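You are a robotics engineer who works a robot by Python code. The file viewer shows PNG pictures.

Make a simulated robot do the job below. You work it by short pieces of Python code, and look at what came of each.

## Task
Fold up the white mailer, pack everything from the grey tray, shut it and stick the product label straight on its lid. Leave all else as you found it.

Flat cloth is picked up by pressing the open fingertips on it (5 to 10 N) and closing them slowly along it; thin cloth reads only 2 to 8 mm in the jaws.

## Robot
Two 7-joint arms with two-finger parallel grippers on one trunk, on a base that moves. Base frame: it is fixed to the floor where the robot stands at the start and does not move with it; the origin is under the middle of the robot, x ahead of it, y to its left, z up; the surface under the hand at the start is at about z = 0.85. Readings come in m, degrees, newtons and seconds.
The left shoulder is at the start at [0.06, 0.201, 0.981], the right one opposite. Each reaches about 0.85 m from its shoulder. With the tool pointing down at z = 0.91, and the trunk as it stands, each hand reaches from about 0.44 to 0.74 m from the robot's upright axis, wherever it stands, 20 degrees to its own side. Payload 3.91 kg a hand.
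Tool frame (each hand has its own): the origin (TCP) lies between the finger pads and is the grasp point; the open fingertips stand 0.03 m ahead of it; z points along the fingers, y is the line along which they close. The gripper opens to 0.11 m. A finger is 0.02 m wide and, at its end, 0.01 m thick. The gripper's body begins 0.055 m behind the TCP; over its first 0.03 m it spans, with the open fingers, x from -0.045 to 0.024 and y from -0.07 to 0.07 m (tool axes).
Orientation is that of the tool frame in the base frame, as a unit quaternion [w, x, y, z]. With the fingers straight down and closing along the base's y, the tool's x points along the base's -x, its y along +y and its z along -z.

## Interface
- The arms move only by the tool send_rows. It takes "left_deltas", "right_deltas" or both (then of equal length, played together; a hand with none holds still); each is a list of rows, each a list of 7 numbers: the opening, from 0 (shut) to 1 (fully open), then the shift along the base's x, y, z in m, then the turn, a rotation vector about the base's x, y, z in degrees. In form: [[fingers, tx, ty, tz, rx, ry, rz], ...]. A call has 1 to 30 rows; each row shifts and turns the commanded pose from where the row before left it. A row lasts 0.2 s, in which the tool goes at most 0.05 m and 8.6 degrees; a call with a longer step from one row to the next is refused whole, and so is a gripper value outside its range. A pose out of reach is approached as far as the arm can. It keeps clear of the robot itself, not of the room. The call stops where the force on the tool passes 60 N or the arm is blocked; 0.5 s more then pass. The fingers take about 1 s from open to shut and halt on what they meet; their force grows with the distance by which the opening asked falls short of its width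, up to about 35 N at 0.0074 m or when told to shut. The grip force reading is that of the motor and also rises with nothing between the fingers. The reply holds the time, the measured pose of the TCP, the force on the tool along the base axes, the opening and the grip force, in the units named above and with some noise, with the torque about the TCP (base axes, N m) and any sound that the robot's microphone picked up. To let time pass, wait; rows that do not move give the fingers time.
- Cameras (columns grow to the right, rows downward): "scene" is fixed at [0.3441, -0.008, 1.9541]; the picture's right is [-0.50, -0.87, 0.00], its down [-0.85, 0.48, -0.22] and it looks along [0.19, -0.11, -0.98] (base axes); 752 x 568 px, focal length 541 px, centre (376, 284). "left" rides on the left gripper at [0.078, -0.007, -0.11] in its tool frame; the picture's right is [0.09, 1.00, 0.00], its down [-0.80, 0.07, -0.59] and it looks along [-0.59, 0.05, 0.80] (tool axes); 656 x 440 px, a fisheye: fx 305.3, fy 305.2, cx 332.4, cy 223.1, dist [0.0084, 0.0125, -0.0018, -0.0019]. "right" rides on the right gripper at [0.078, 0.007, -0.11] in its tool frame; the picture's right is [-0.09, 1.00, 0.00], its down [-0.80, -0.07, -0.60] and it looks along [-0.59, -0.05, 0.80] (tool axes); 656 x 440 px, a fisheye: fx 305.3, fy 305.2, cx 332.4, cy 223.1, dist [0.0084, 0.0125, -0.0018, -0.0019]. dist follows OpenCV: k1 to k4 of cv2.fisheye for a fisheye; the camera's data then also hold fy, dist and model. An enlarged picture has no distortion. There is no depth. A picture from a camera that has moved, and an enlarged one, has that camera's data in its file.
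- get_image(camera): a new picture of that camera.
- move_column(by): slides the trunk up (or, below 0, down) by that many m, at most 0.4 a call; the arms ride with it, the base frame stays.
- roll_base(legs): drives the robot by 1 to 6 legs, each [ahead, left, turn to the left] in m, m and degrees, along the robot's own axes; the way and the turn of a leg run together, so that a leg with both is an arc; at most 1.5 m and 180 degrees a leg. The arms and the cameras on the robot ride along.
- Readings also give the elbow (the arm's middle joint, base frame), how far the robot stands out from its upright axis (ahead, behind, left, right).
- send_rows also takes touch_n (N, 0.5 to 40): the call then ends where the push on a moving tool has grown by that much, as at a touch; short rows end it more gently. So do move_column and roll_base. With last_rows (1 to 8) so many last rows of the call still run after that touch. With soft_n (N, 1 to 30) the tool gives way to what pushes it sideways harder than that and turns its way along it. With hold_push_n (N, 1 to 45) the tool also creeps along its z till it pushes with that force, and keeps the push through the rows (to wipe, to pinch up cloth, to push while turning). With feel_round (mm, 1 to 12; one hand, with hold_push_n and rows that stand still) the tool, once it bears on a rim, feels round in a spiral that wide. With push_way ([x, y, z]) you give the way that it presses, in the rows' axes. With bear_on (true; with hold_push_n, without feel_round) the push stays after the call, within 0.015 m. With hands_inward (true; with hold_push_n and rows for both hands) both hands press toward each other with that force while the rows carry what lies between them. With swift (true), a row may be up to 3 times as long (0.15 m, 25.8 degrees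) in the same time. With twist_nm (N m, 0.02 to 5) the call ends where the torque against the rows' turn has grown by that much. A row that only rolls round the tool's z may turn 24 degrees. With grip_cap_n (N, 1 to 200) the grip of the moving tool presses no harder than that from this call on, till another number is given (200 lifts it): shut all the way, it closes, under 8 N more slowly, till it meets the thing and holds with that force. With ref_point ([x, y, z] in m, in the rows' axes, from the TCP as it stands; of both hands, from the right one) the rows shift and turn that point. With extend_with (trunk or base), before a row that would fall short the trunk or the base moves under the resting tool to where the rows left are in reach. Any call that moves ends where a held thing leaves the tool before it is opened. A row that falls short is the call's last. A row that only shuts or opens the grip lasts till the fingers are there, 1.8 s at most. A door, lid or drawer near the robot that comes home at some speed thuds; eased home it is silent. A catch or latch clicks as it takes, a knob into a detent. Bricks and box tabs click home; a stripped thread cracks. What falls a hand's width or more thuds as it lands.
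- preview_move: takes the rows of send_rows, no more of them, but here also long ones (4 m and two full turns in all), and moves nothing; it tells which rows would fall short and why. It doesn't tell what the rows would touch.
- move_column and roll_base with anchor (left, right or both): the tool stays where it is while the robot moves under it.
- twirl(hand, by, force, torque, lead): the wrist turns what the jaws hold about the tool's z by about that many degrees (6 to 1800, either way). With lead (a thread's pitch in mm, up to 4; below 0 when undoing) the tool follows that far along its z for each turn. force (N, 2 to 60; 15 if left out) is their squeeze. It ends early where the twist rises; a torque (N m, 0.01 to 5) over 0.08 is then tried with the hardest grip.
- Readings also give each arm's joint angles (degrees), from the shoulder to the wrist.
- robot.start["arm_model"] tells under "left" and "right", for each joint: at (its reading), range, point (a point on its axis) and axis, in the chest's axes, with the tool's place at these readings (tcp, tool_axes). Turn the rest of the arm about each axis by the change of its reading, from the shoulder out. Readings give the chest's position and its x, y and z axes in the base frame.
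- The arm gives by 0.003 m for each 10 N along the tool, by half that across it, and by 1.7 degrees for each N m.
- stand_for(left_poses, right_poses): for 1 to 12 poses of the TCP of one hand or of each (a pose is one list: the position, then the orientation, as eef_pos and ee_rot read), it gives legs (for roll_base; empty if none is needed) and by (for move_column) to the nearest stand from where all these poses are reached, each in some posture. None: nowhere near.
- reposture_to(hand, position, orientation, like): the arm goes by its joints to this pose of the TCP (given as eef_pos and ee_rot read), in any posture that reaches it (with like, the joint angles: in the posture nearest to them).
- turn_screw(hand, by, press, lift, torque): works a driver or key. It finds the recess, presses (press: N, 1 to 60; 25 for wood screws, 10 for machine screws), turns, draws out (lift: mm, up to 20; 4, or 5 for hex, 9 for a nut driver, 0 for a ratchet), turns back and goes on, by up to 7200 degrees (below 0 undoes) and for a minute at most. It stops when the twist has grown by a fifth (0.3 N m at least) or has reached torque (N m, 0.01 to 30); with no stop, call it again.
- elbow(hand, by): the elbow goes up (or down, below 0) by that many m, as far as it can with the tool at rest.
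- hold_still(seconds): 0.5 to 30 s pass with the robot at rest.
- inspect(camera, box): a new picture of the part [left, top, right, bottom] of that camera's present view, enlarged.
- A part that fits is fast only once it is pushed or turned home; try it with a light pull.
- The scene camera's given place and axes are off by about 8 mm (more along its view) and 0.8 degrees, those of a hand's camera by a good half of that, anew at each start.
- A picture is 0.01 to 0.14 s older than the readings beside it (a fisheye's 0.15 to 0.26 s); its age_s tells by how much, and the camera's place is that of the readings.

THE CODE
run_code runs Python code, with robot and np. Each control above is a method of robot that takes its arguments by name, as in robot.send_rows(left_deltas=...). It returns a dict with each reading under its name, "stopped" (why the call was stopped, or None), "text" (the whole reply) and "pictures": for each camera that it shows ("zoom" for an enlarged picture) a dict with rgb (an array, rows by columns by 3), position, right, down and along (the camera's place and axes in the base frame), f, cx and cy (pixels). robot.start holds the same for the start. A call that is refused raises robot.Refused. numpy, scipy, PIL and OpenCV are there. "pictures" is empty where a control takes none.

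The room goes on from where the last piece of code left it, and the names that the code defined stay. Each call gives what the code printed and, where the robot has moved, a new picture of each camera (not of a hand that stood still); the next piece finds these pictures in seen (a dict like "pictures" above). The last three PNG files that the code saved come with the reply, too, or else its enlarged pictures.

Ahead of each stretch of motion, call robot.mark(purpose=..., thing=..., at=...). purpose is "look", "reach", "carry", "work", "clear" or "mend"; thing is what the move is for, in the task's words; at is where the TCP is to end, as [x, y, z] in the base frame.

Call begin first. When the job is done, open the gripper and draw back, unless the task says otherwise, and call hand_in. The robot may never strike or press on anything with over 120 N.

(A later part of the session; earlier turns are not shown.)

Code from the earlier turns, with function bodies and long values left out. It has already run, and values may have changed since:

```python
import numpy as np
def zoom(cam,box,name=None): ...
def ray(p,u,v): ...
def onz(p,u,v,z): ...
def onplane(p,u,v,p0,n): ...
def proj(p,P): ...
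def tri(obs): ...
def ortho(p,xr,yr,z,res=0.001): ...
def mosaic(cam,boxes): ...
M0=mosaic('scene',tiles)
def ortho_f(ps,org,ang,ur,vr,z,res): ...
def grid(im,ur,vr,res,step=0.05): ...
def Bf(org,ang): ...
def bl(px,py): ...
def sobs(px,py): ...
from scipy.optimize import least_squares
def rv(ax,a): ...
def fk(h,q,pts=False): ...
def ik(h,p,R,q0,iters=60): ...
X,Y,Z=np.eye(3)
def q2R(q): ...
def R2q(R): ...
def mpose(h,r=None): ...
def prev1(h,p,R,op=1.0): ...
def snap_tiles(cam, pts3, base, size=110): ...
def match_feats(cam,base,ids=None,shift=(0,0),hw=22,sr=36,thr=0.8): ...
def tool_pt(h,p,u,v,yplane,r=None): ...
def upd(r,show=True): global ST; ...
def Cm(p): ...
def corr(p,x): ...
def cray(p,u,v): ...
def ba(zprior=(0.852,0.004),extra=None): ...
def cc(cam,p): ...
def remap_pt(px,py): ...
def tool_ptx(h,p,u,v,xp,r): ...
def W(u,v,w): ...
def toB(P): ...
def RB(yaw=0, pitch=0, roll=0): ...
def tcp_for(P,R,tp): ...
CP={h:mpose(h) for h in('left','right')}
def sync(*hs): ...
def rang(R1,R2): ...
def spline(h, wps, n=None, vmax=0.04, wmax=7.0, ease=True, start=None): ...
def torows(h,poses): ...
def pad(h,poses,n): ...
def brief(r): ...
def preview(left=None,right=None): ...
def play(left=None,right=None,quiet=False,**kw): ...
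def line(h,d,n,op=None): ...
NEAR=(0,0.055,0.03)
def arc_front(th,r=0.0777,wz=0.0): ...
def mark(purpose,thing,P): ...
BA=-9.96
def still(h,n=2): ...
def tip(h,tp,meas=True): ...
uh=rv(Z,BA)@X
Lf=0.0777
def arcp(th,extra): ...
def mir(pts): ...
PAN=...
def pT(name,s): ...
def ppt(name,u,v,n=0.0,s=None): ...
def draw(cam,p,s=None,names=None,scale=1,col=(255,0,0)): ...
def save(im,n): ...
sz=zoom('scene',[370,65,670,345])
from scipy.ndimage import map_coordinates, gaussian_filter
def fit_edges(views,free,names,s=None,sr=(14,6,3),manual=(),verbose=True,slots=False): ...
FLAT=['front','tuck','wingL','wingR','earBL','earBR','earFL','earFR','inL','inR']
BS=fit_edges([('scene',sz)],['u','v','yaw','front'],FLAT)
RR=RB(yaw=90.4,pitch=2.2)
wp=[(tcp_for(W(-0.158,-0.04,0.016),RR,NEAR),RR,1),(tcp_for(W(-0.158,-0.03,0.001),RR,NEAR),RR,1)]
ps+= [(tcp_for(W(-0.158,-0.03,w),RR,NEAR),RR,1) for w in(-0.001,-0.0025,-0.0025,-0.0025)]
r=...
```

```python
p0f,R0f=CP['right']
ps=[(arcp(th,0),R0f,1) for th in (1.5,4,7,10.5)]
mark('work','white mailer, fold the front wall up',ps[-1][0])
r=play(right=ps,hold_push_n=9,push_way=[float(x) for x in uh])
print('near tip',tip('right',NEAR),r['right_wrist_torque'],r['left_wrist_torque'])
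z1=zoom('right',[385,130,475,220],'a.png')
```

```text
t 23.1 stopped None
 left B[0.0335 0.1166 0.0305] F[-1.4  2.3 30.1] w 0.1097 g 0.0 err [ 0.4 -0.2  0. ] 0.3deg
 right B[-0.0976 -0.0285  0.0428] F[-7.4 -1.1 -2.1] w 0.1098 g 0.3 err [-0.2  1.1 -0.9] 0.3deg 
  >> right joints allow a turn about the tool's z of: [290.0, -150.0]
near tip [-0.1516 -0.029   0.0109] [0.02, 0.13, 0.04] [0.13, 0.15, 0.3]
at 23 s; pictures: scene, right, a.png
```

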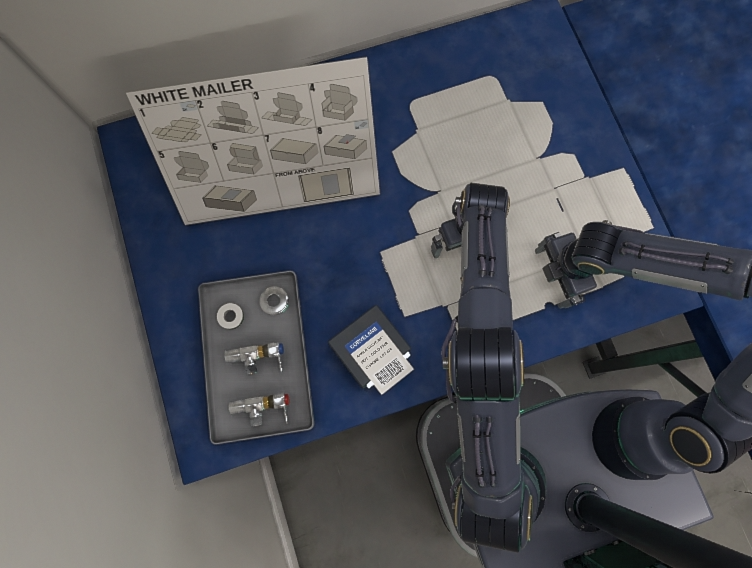

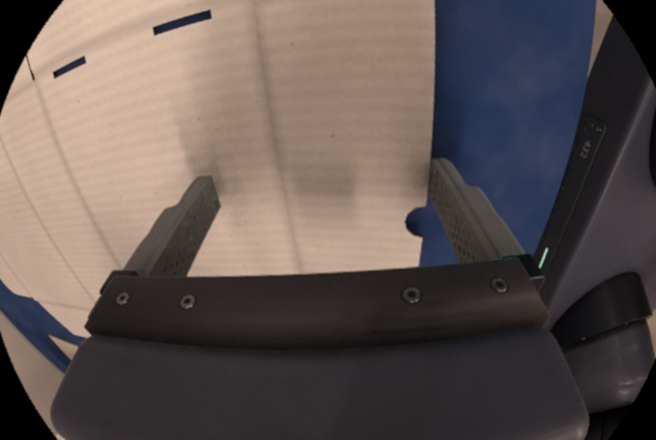

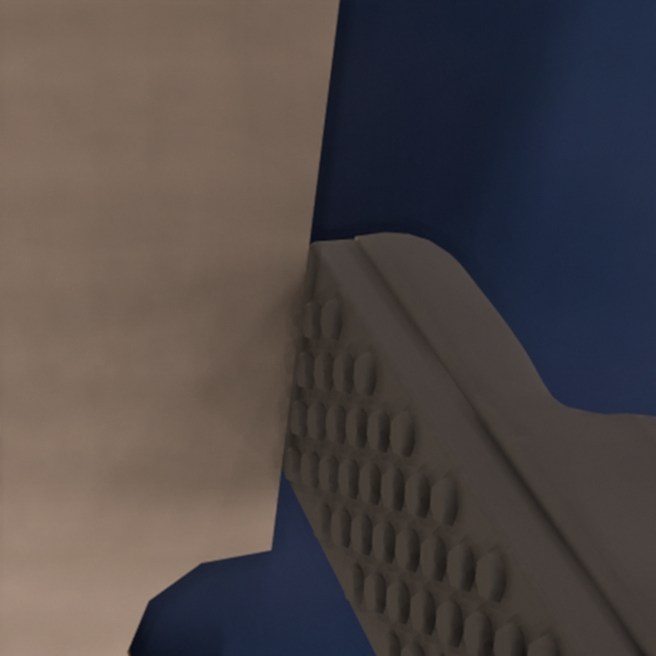

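```python
p1,R1=CP['right']; base_=arcp(10.5,0)
ps=[(p1+arcp(th,0)-base_,R1,1) for th in (13,17,21,26,31,36,41,45)]
mark('work','white mailer, fold the front wall up',ps[-1][0])
r=play(right=ps,hold_push_n=9,push_way=[float(x) for x in uh])
print('near tip',tip('right',NEAR),r['right_wrist_torque'],r['left_wrist_torque'])
z1=zoom('right',[385,130,475,220],'a.png')
```

```text
t 25.1 stopped None
 left B[0.0338 0.1165 0.0305] F[-1.4  1.5 30.3] w 0.1097 g 0.0 err [ 0.7 -0.3  0. ] 0.4deg
 right B[-0.0668 -0.0278  0.0851] F[-0.9 -0.8 -0.1] w 0.1098 g 0.2 err [9.1 1.8 0.6] 0.1deg 
  >> right joints allow a turn about the tool's z of: [300.0, -140.0]
near tip [-0.1206 -0.0282  0.053 ] [-0.03, 0.02, 0.02] [0.13, 0.1, 0.34]
at 25 s; pictures: scene, right, a.png
```

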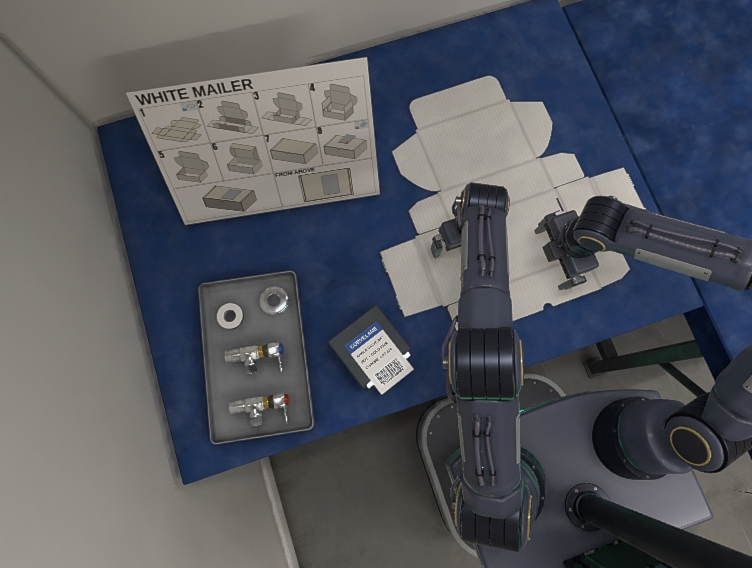

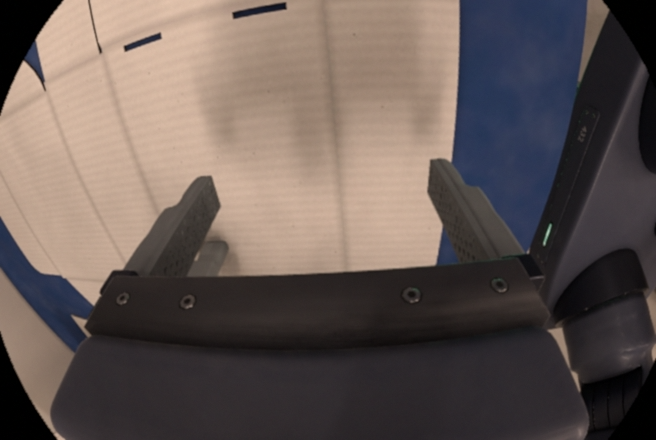

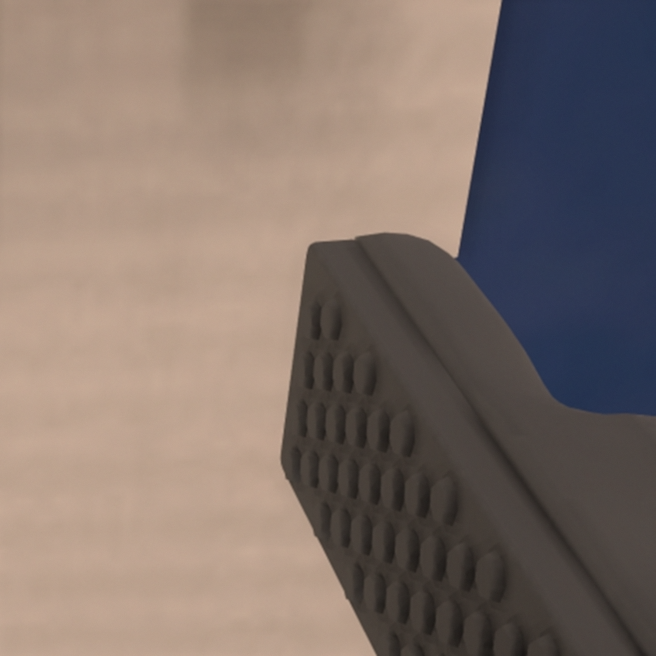

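```python
sz=zoom('scene',[370,65,670,345])
BS=fit_edges([('scene',sz)],['u','v','yaw'],['tuck','wingL','wingR','earBL','earBR','inL','inR'])
s2=fit_edges([('scene',sz)],['front'],['front','earFR','earFL'])
lf=robot.get_image(camera='left')['pictures']['left']
s3=fit_edges([('right',seen['right'])],['front'],['front','earFR'],s=dict(BS,u=BS['u']+0.002,front=10),sr=(25,8,3))
save(draw('scene',sz,scale=1.6),'a.png')
save(draw('right',seen['right'],s=dict(BS,u=BS['u']+0.002),scale=2),'b.png')
save(draw('left',lf,scale=2),'c.png')
```

```text
fit n 295 med 0.59 {'u': 0.0029, 'v': -0.0005, 'yaw': 0.7338}
fit n 80 med 0.33 {'front': 8.3087}
fit n 35 med 0.18 {'front': -2.1017}
at 25 s; pictures: a.png, b.png, c.png
```

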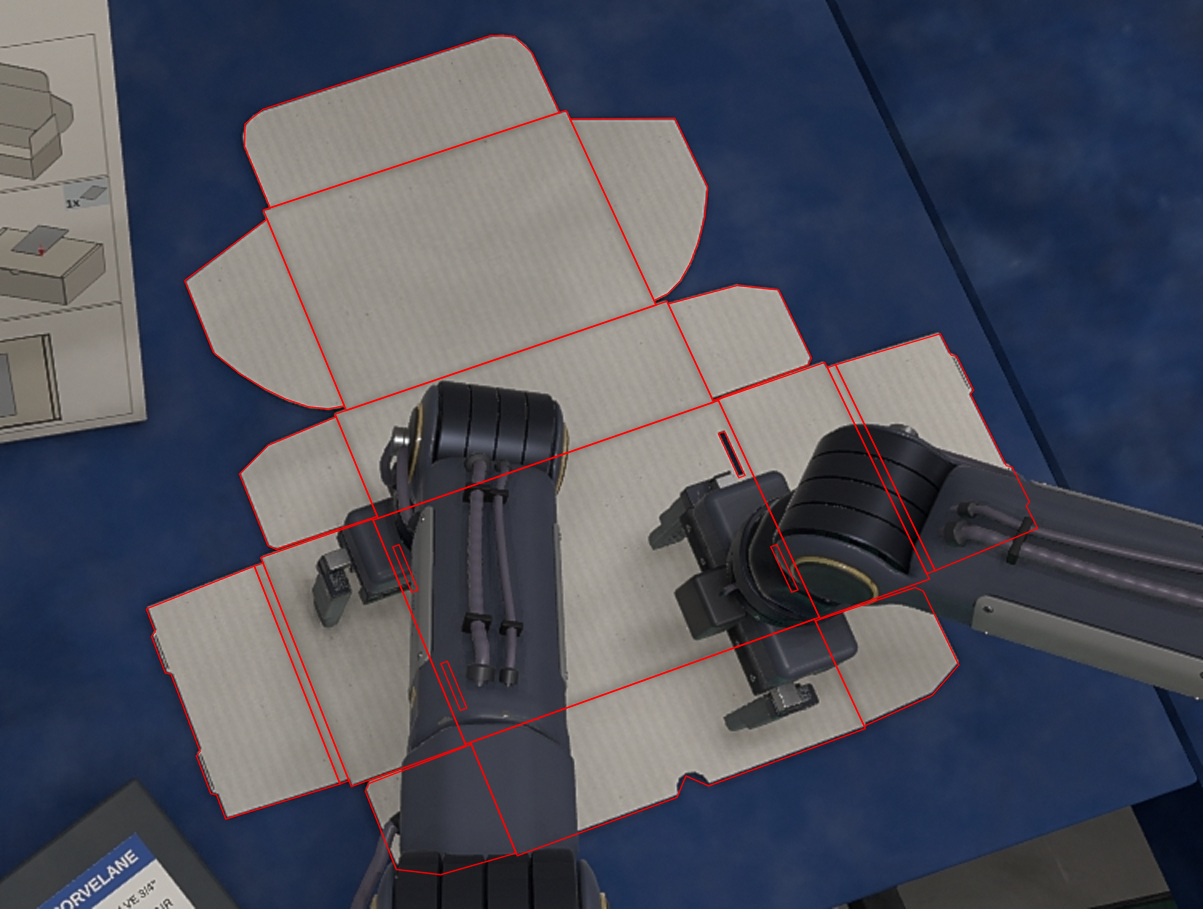

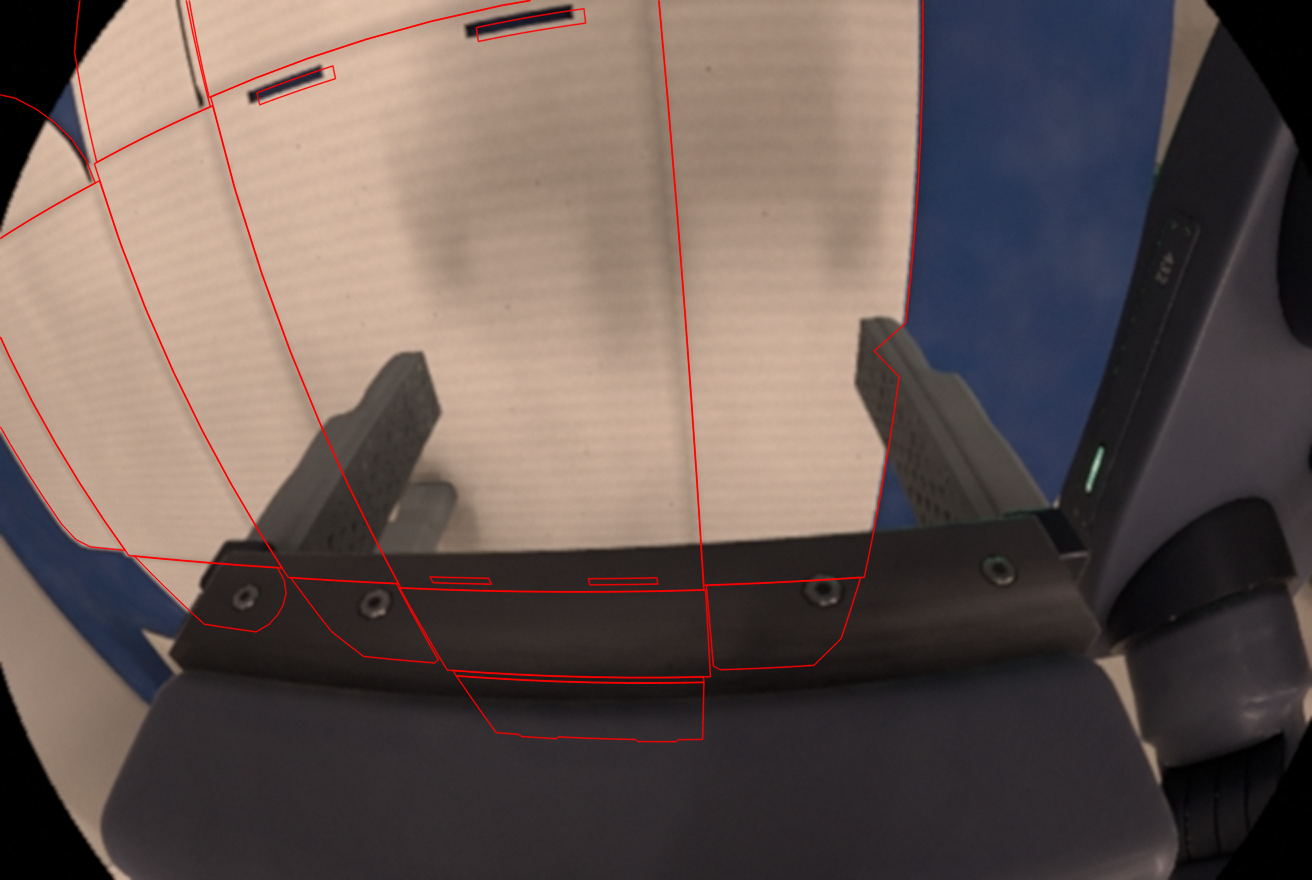

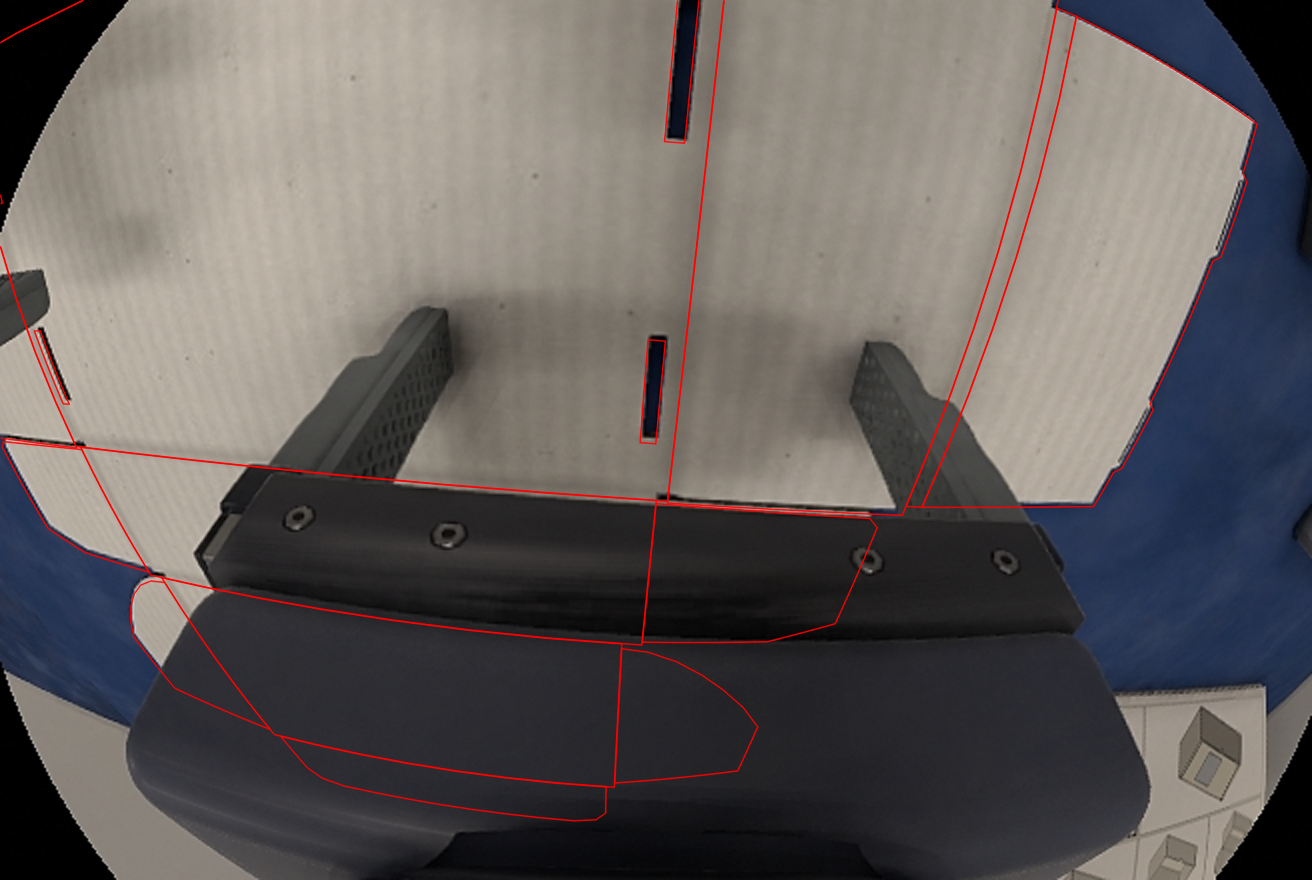

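```python
sync()
mark('work','white mailer, hold the base down',CP['left'][0])
r=play(left=still('left',3),hold_push_n=44,bear_on=True,quiet=True); sync()
RR=RB(yaw=91.0,pitch=2.2)
wp=[(tcp_for(W(-0.152,-0.028,0.028),RR,NEAR),RR,1),(tcp_for(W(-0.1565,-0.028,0.002),RR,NEAR),RR,1)]
ps=spline('right',wp,vmax=0.02)
ps+= [(tcp_for(W(u,-0.028,w),RR,NEAR),RR,1) for u,w in((-0.1565,-0.001),(-0.1560,-0.0030),(-0.1535,-0.0032),(-0.151,-0.0032))]
mark('mend','white mailer, front wall',ps[-1][0])
r=play(right=ps); print('near tip',tip('right',NEAR),r['right_wrist_torque'])
r=play(right=still('right',5),hold_push_n=18,push_way=[float(x) for x in uh]); print('near tip',tip('right',NEAR),r['right_wrist_torque'],r['left_wrist_torque'])
z1=zoom('right',[385,130,475,220],'a.png')
```

```text
t 28.2 stopped None
 left B[0.0336 0.1165 0.0304] F[-0.9  2.5 43.8] w 0.1097 g 0.1 err [-0.1 -0.1  0. ] 0.2deg
 right B[-0.0974 -0.0275  0.0304] F[-4.1  0.3  2.4] w 0.1098 g 0.0 err [-0.2 -0.4  1.5] 0.6deg 
  >> right joints allow a turn about the tool's z of: [290.0, -150.0]
near tip [-0.1515 -0.028  -0.0012] [0.04, 0.3, 0.01]
t 29.4 stopped None
 left B[0.0338 0.1165 0.0305] F[ 2.   1.7 43. ] w 0.1097 g 0.0 err [ 0.1 -0.1  0.1] 0.3deg
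 right B[-0.0963 -0.0284  0.0302] F[-16.6  -0.5   4.8] w 0.1098 g 0.4 err [ 0.9 -1.4  1.3] 1.0deg 
  >> right joints allow a turn about the tool's z of: [290.0, -150.0]
near tip [-0.1507 -0.0292 -0.001 ] [0.05, 0.21, 0.02] [0.23, 0.15, 0.43]
at 29 s; pictures: scene, right, a.png
```

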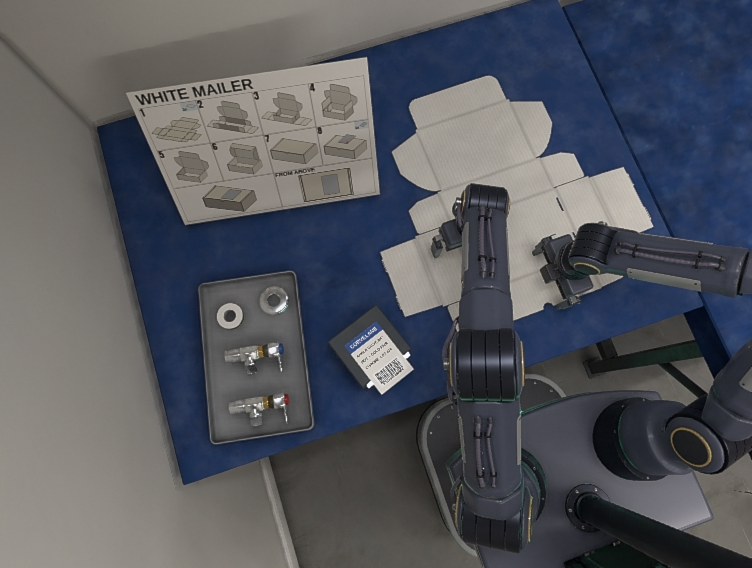

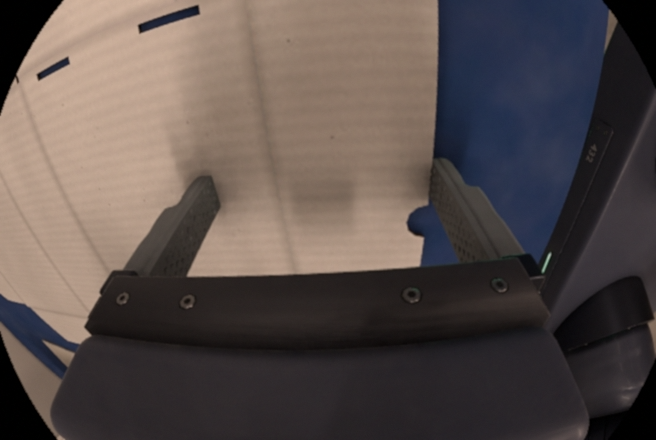

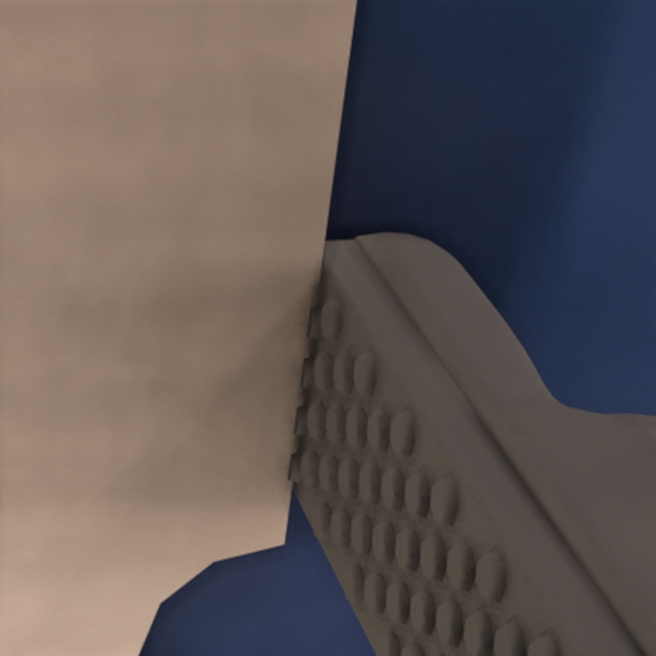

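```python
p0f,R0f=CP['right']; p0f=p0f+Z*0.0012
mark('work','white mailer, fold the front wall up',arcp(40,0))
for ths in [(3,7,11),(15,19),(23,27),(31,35),(39,43)]:
    r=play(right=[(arcp(th,0),R0f,1) for th in ths],hold_push_n=16,push_way=[float(x) for x in uh],quiet=True)
    F=np.array(r['right_contact_force'])@rv(Z,BA); t=tip('right',NEAR); th=np.arcsin((t[2]+0.0012)/Lf)
    print(ths[-1],'tip',t,'th %.1f'%np.degrees(th),'F',F,'Ft %.1f'%(-F[2]*np.cos(th)-F[0]*np.sin(th)),r['stopped'])
    if F[0]>-2.0: break
z1=zoom('right',[385,130,475,220],'a.png')
```

```text
11 tip [-0.1481 -0.0294  0.0125] th 10.1 F [-12.4567  -2.4921  -0.4   ] Ft 2.6 None
19 tip [-0.145  -0.0298  0.0229] th 18.1 F [-12.5951  -1.7041  -0.6   ] Ft 4.5 None
27 tip [-0.1406 -0.0276  0.0329] th 26.0 F [-11.7379  -1.9597   1.9   ] Ft 3.4 None
35 tip [-0.1345 -0.03    0.0444] th 36.0 F [-8.8418 -2.2634  1.9   ] Ft 3.7 None
43 tip [-0.1263 -0.0291  0.0509] th 42.1 F [-7.7569 -0.3469  2.3   ] Ft 3.5 None
at 34 s; pictures: scene, right, a.png
```

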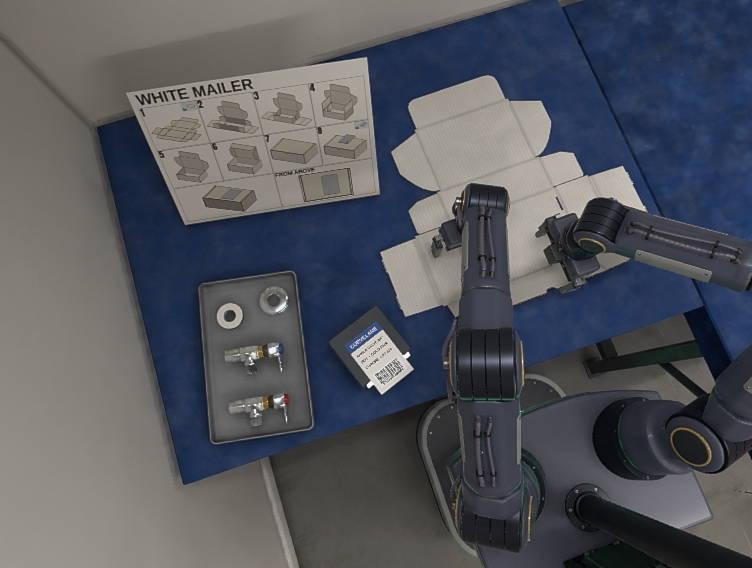

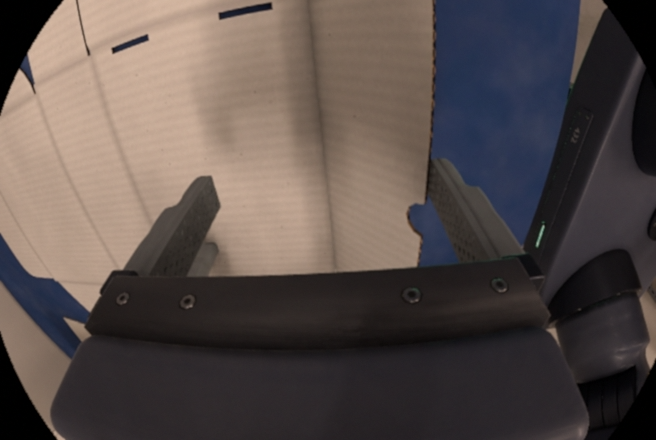

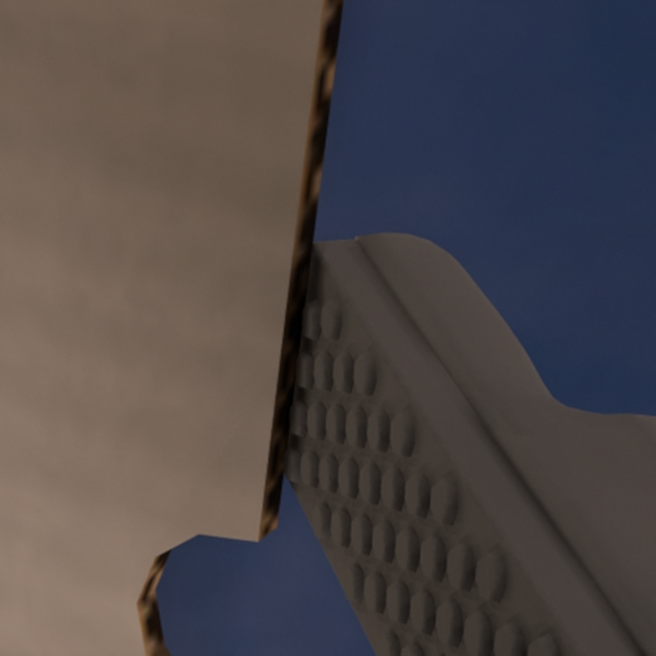

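```python
BO=np.array([0.4973,-0.4417,0.850]); BS['w']=0.002
cu=toB(p0f+R0f@np.array(NEAR))[0]+Lf-0.001; print('crease u (commanded frame)',cu, tip('right',NEAR,False))
sync('right')
cu=-0.0745
def fw(th,r,v=-0.029): 
    t=np.radians(th); return (tcp_for(W(cu-r*np.cos(t),v,0.001+r*np.sin(t)),RR,NEAR),RR,1)
t=tip('right',NEAR); print(t,np.hypot(t[0]-cu,t[2]-0.001),np.degrees(np.arctan2(t[2]-0.001,cu-t[0])))
ps=[fw(*x) for x in [(49,0.0735),(55,0.073),(62,0.072),(70,0.069),(79,0.065),(88,0.062),(96,0.060),(102,0.060),(106,0.060),(106,0.060)]]
back=[fw(*x) for x in [(100,0.061),(90,0.062),(80,0.064),(76,0.065)]]
if preview(right=ps+back):
    mark('work','white mailer, fold the front wall up',ps[-1][0])
    r=play(right=ps); print(tip('right',NEAR))
    Pover=robot.get_image(camera='right')['pictures']['right']
    r=play(right=back); print(tip('right',NEAR))
    save(Pover['rgb'],'a.png')
```

```text
crease u (commanded frame) -0.07429999999999999 [-0.1301 -0.028   0.053 ]
[-0.1263 -0.0291  0.0529] 0.07331055143466897 45.018569735138364
preview 14 every row is in reach
t 35.8 stopped None
 left B[0.0328 0.1163 0.0324] F[-0.7  1.8 43.6] w 0.1096 g 0.1 err [-0.9 -0.3  0. ] 0.3deg
 right B[-0.0014 -0.0267  0.0923] F[-2.5  0.3  2.6] w 0.1098 g 0.1 err [2.8 1.3 1.5] 0.2deg 
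  >> right joints allow a turn about the tool's z of: [290.0, -130.0]
[-0.0551 -0.0278  0.0601]
t 36.8 stopped None
 left B[0.0328 0.1163 0.0324] F[-0.7  2.1 44.1] w 0.1097 g 0.0 err [-0.9 -0.3  0. ] 0.3deg
 right B[-0.0336 -0.0261  0.0961] F[-1.2 -0.3 -0.9] w 0.1098 g 0.0 err [ 2.8  1.9 -0.1] 0.8deg 
  >> right joints allow a turn about the tool's z of: [290.0, -140.0]
[-0.0869 -0.0272  0.0632]
at 37 s; pictures: scene, right, a.png
```

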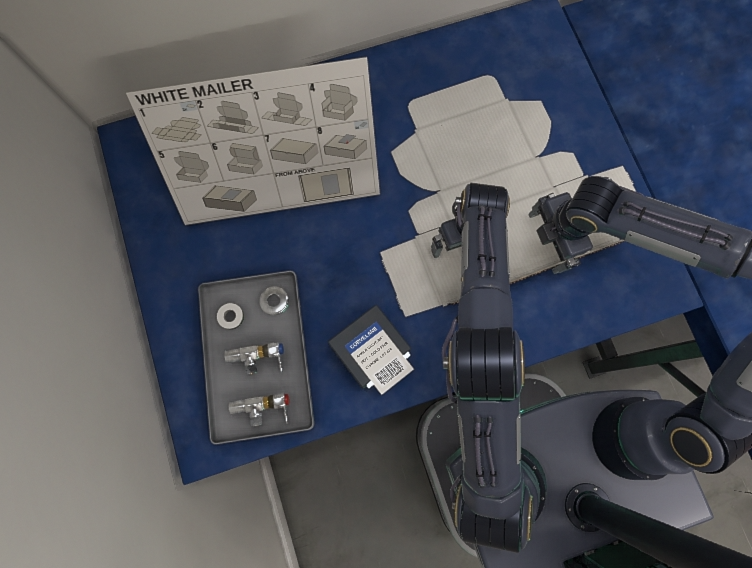

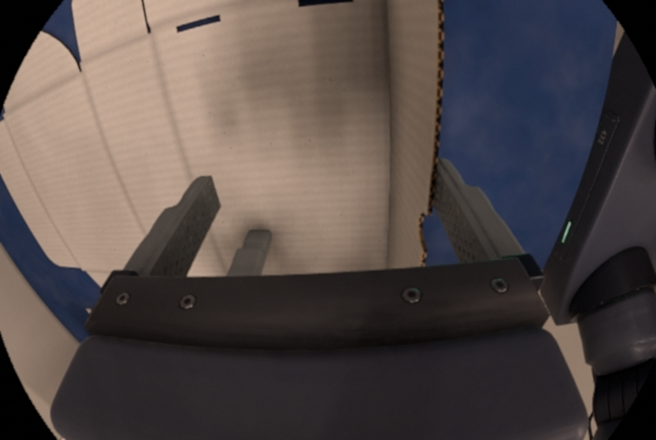

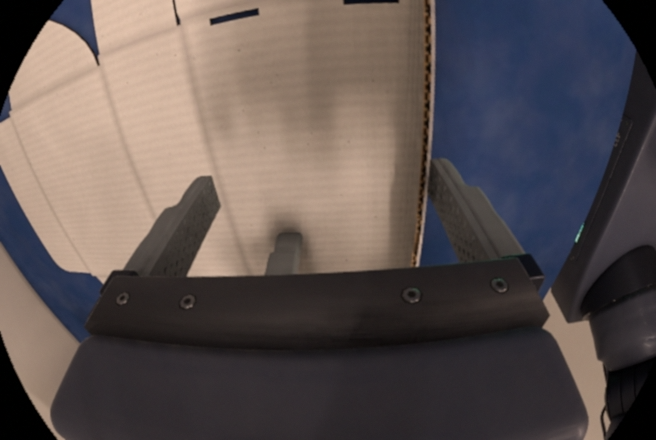

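```python
sz=zoom('scene',[370,65,670,345])
BS['front']=82
BS=fit_edges([('scene',sz)],['u','v','yaw'],['tuck','wingL','wingR','earBL','earBR','inL','inR'])
Pnow=seen['right']
def fitm(cam,p,free,man,s=None): return fit_edges([],free,[],s=s,sr=(60,),manual=[(cam,p,n,x,px) for n,x,px in man])
# slot ends fix the frame, the notch and top edge fix the wall
s_a=fitm('right',Pover,['u','v','front'],[('base',(0.0585,-0.117,0.001),(210.5,21.5)),('base',(0.0255,-0.117,0.001),(259,12)),('base',(-0.0255,-0.117,0.001),(344,1)),('front',(-0.1578,-0.011,0),(424,184))],dict(BS,front=110))
save(draw('right',Pover,s=s_a,scale=2),'a.png')
s_b=fitm('right',Pnow,['u','v','front'],[('base',(0.0585,-0.117,0.001),(177.5,28)),('base',(0.0255,-0.117,0.001),(220,18.5)),('front',(-0.1578,-0.011,0),(430,212))],BS)
save(draw('right',Pnow,s=s_b,scale=2),'b.png')
save(draw('scene',sz,scale=1.6),'c.png')
```

```text
fit n 284 med 0.48 {'u': 0.0051, 'v': -0.0015, 'yaw': 1.2782}
fit n 11 med 0.6 {'u': 0.0069, 'v': -0.0038, 'front': 105.7556}
fit n 9 med 0.8 {'u': 0.0048, 'v': -0.003, 'front': 81.7866}
at 37 s; pictures: a.png, b.png, c.png
```

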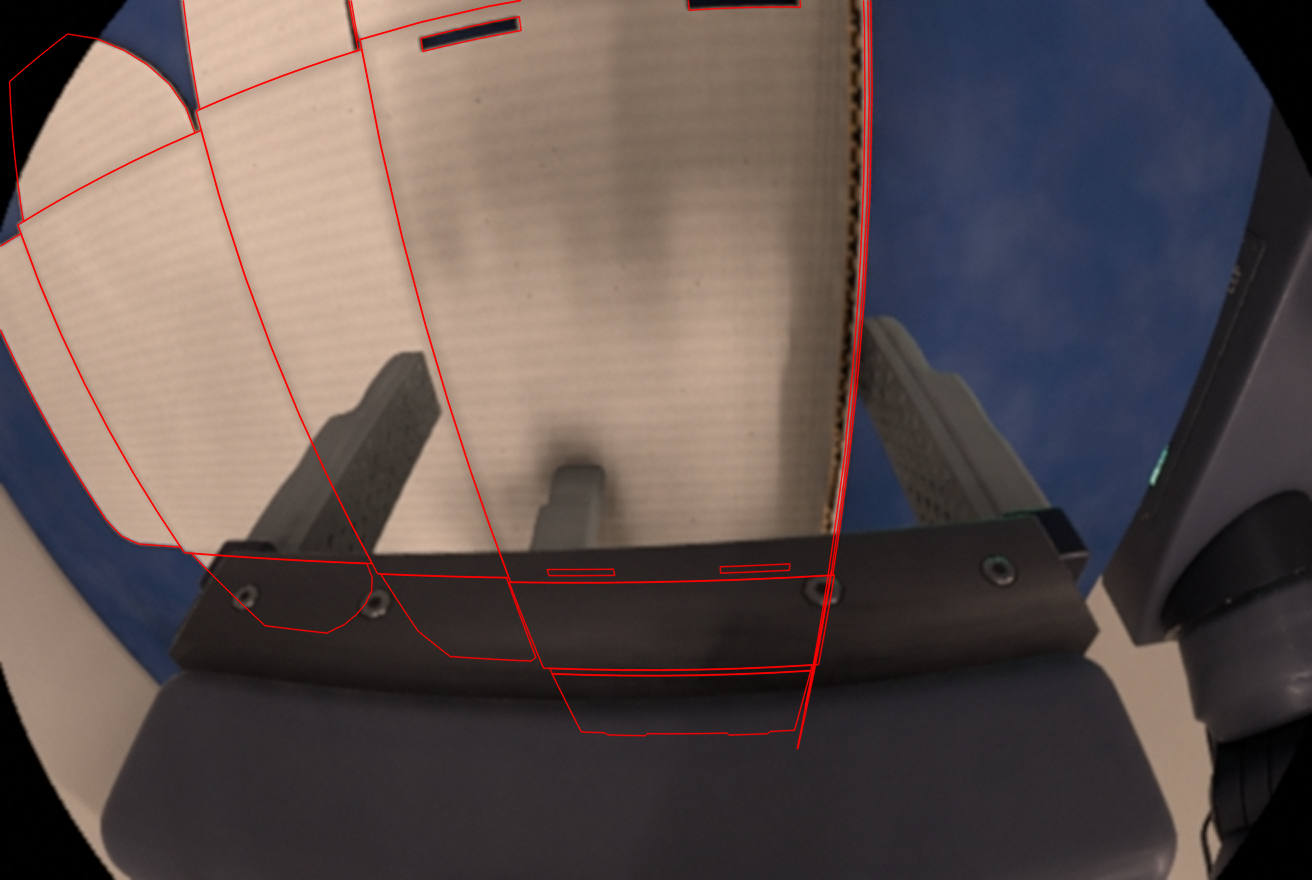

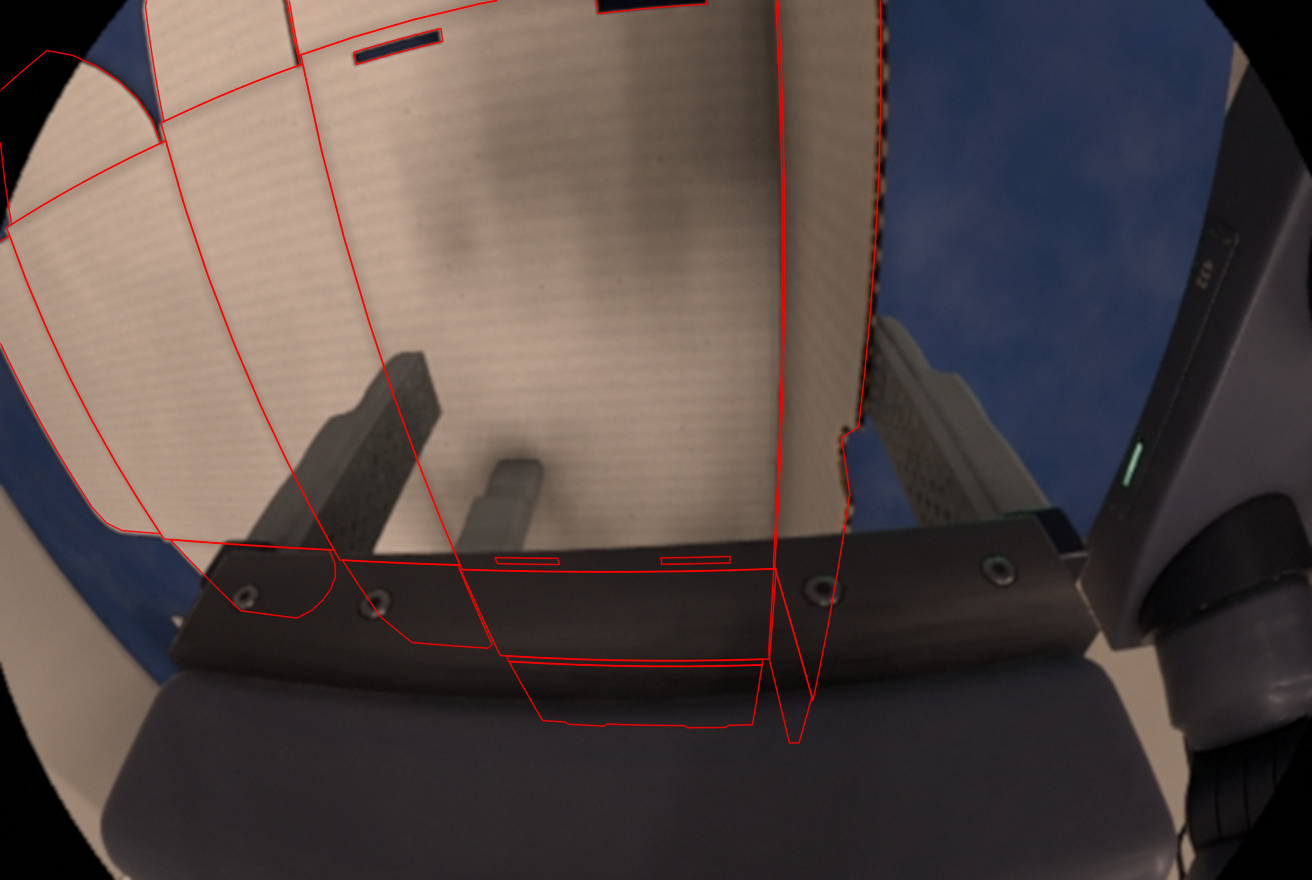

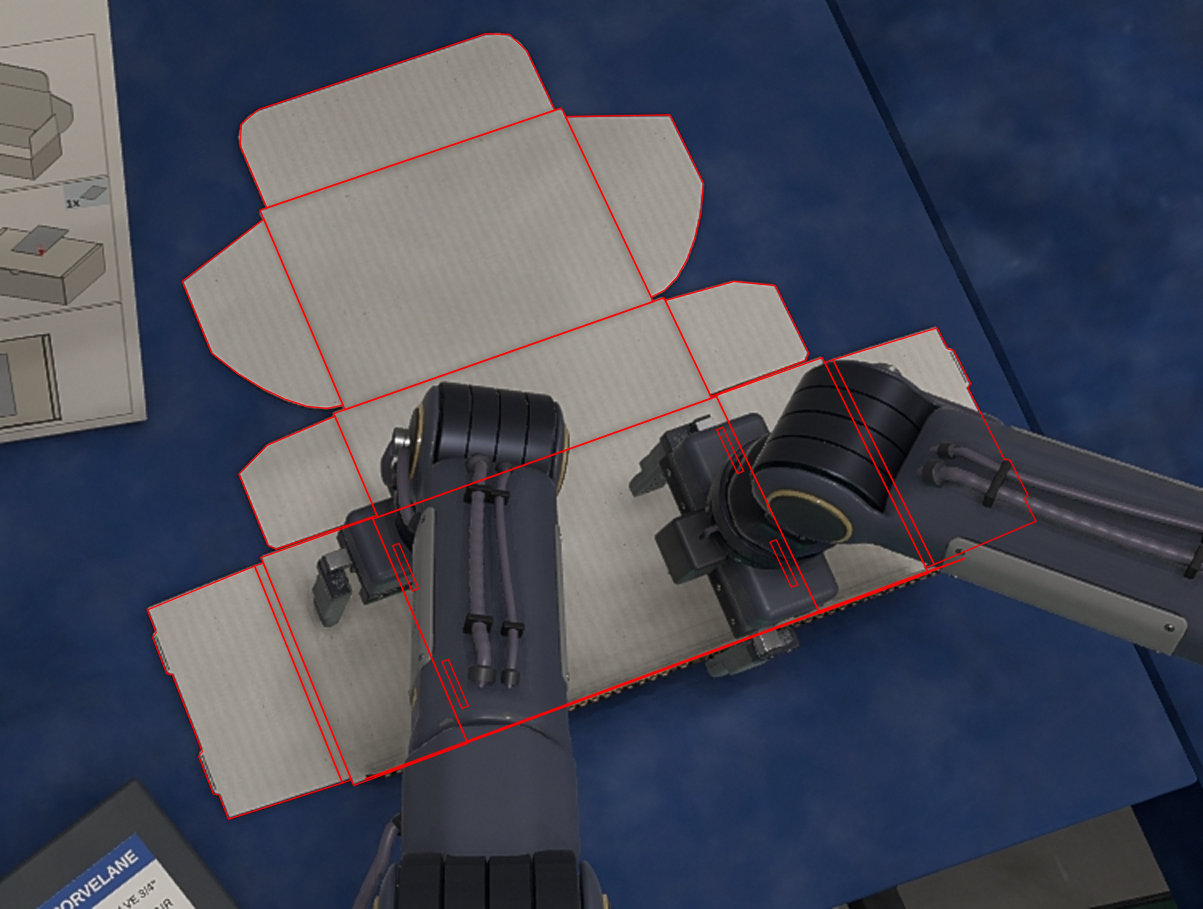

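```python
sync('right'); cu=-0.0735
ps=[fw(*x,v=-0.027) for x in [(86,0.063),(98,0.061),(110,0.060),(118,0.060),(123,0.060),(123,0.060),(123,0.060)]]
back=[fw(*x,v=-0.027) for x in [(115,0.061),(103,0.062),(90,0.063),(79,0.065),(74,0.067)]]
if preview(right=ps+back):
    mark('work','white mailer, overbend the front wall',ps[-1][0])
    r=play(right=ps); print(tip('right',NEAR))
    Pover=robot.get_image(camera='right')['pictures']['right']
    r=play(right=back+[back[-1]]*2); print(tip('right',NEAR))
    save(Pover['rgb'],'a.png')
```

```text
preview 12 every row is in reach
t 38.3 stopped None
 left B[0.0328 0.1163 0.0324] F[ 0.6  2.  44.2] w 0.1097 g 0.0 err [-0.9 -0.3  0. ] 0.3deg
 right B[ 0.0121 -0.0253  0.0858] F[-2.5  0.8  2.4] w 0.1098 g 0.0 err [-0.9  0.7  2.4] 0.6deg 
  >> right joints allow a turn about the tool's z of: [290.0, -130.0]
[-0.042  -0.0261  0.0541]
t 40.0 stopped None
 left B[0.0328 0.1163 0.0324] F[-1.6  2.7 43.9] w 0.1097 g 0.0 err [-0.9 -0.3  0. ] 0.3deg
 right B[-0.0386 -0.0271  0.0981] F[-0.9 -0.2 -0.8] w 0.1098 g 0.1 err [-0.4 -1.   0.6] 0.3deg 
  >> right joints allow a turn about the tool's z of: [290.0, -140.0]
[-0.0924 -0.028   0.066 ]
at 40 s; pictures: scene, right, a.png
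```

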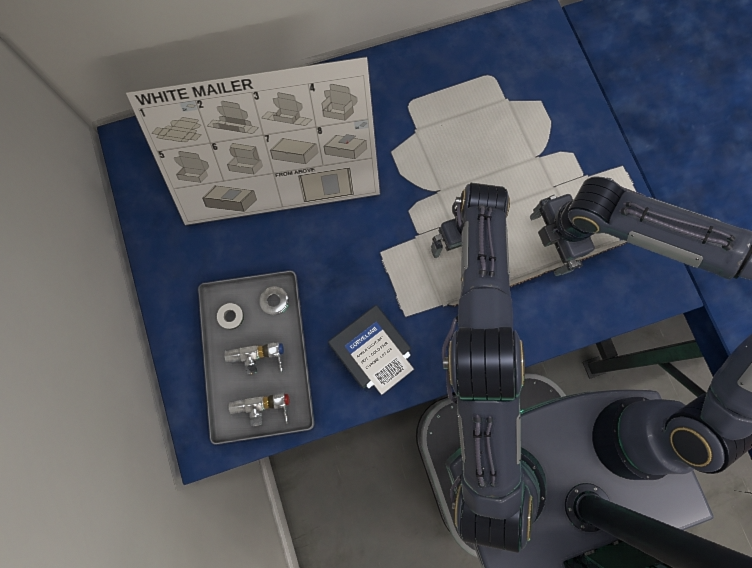

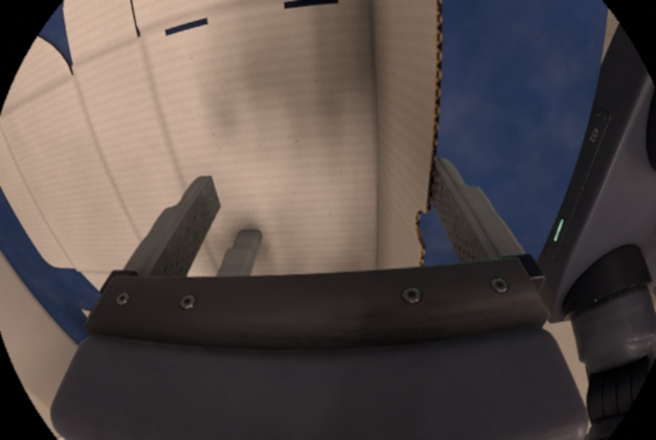

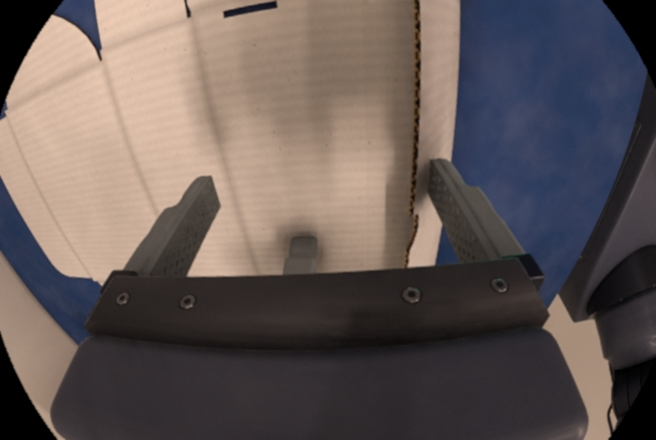

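```python
z1=zoom('right',[385,130,475,220],'a.png')
r=upd(robot.hold_still(seconds=1.0),False); brief(r)
sz=zoom('scene',[520,200,660,305],'b.png')
```

```text
t 41.0 stopped None
 left B[0.0328 0.1163 0.0324] F[-1.4  1.7 44.2] w 0.1097 g 0.1 err [-0.9 -0.3  0. ] 0.3deg
 right B[-0.0386 -0.0271  0.0981] F[-1.4 -0.2 -0.1] w 0.1098 g 0.0 err [-0.4 -1.   0.6] 0.3deg
at 41 s; pictures: scene, a.png, b.png
```

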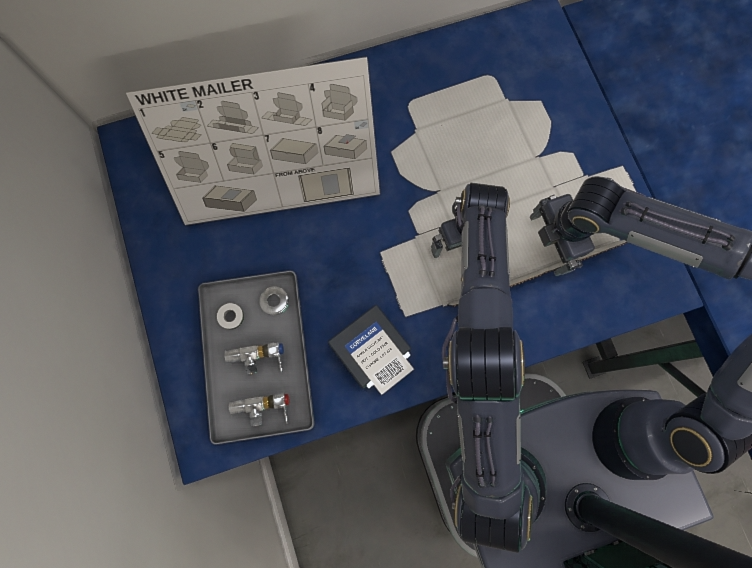

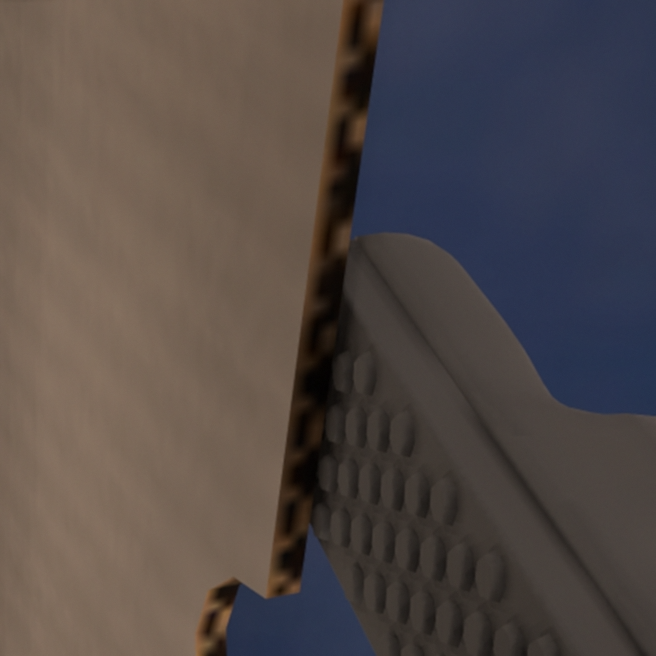

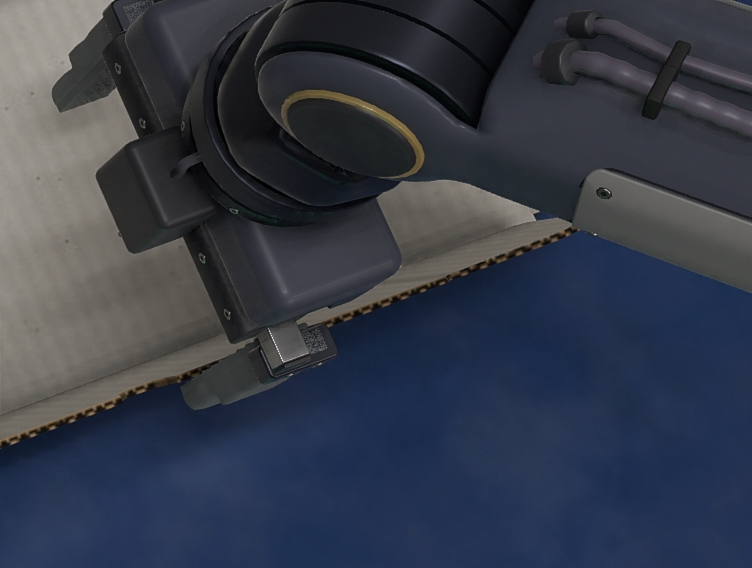

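```python
sync('right')
ps=[fw(*x,v=-0.027) for x in [(84,0.064),(98,0.061),(112,0.060),(126,0.060)]]
ps2=[fw(*x,v=-0.027) for x in [(135,0.060),(143,0.060),(150,0.060),(156,0.060),(160,0.060),(163,0.06),(165,0.06),(165,0.06),(165,0.06),(165,0.06)]]
if preview(right=ps+ps2):
    mark('work','white mailer, break the front crease',ps2[-1][0])
    r=play(right=ps,quiet=True)
    r=play(right=ps2,touch_n=14); print(tip('right',NEAR))
```

```text
preview 14 every row is in reach
t 44.0 stopped stopped in row 4 (right hand): the force on the tool changed by as much as was asked; the commanded pose now lies on the row's line, as far along as the tool got
 left B[0.0328 0.1163 0.0325] F[ 0.2  1.8 43.6] w 0.1097 g 0.1 err [-0.9 -0.3  0.1] 0.3deg
 right B[ 0.0277 -0.0277  0.071 ] F[-4.  -1.7  5.4] w 0.1098 g 0.0 err [-10.5  -1.7  22.4] 1.5deg 
  >> right joints allow a turn about the tool's z of: [280.0, -130.0] | stopped in row 4 (right hand): the force on the tool changed by as much as was asked; the commanded pose now lies on the row's line, as far along as the tool got
[-0.0269 -0.029   0.0403]
at 44 s; pictures: scene, right
```

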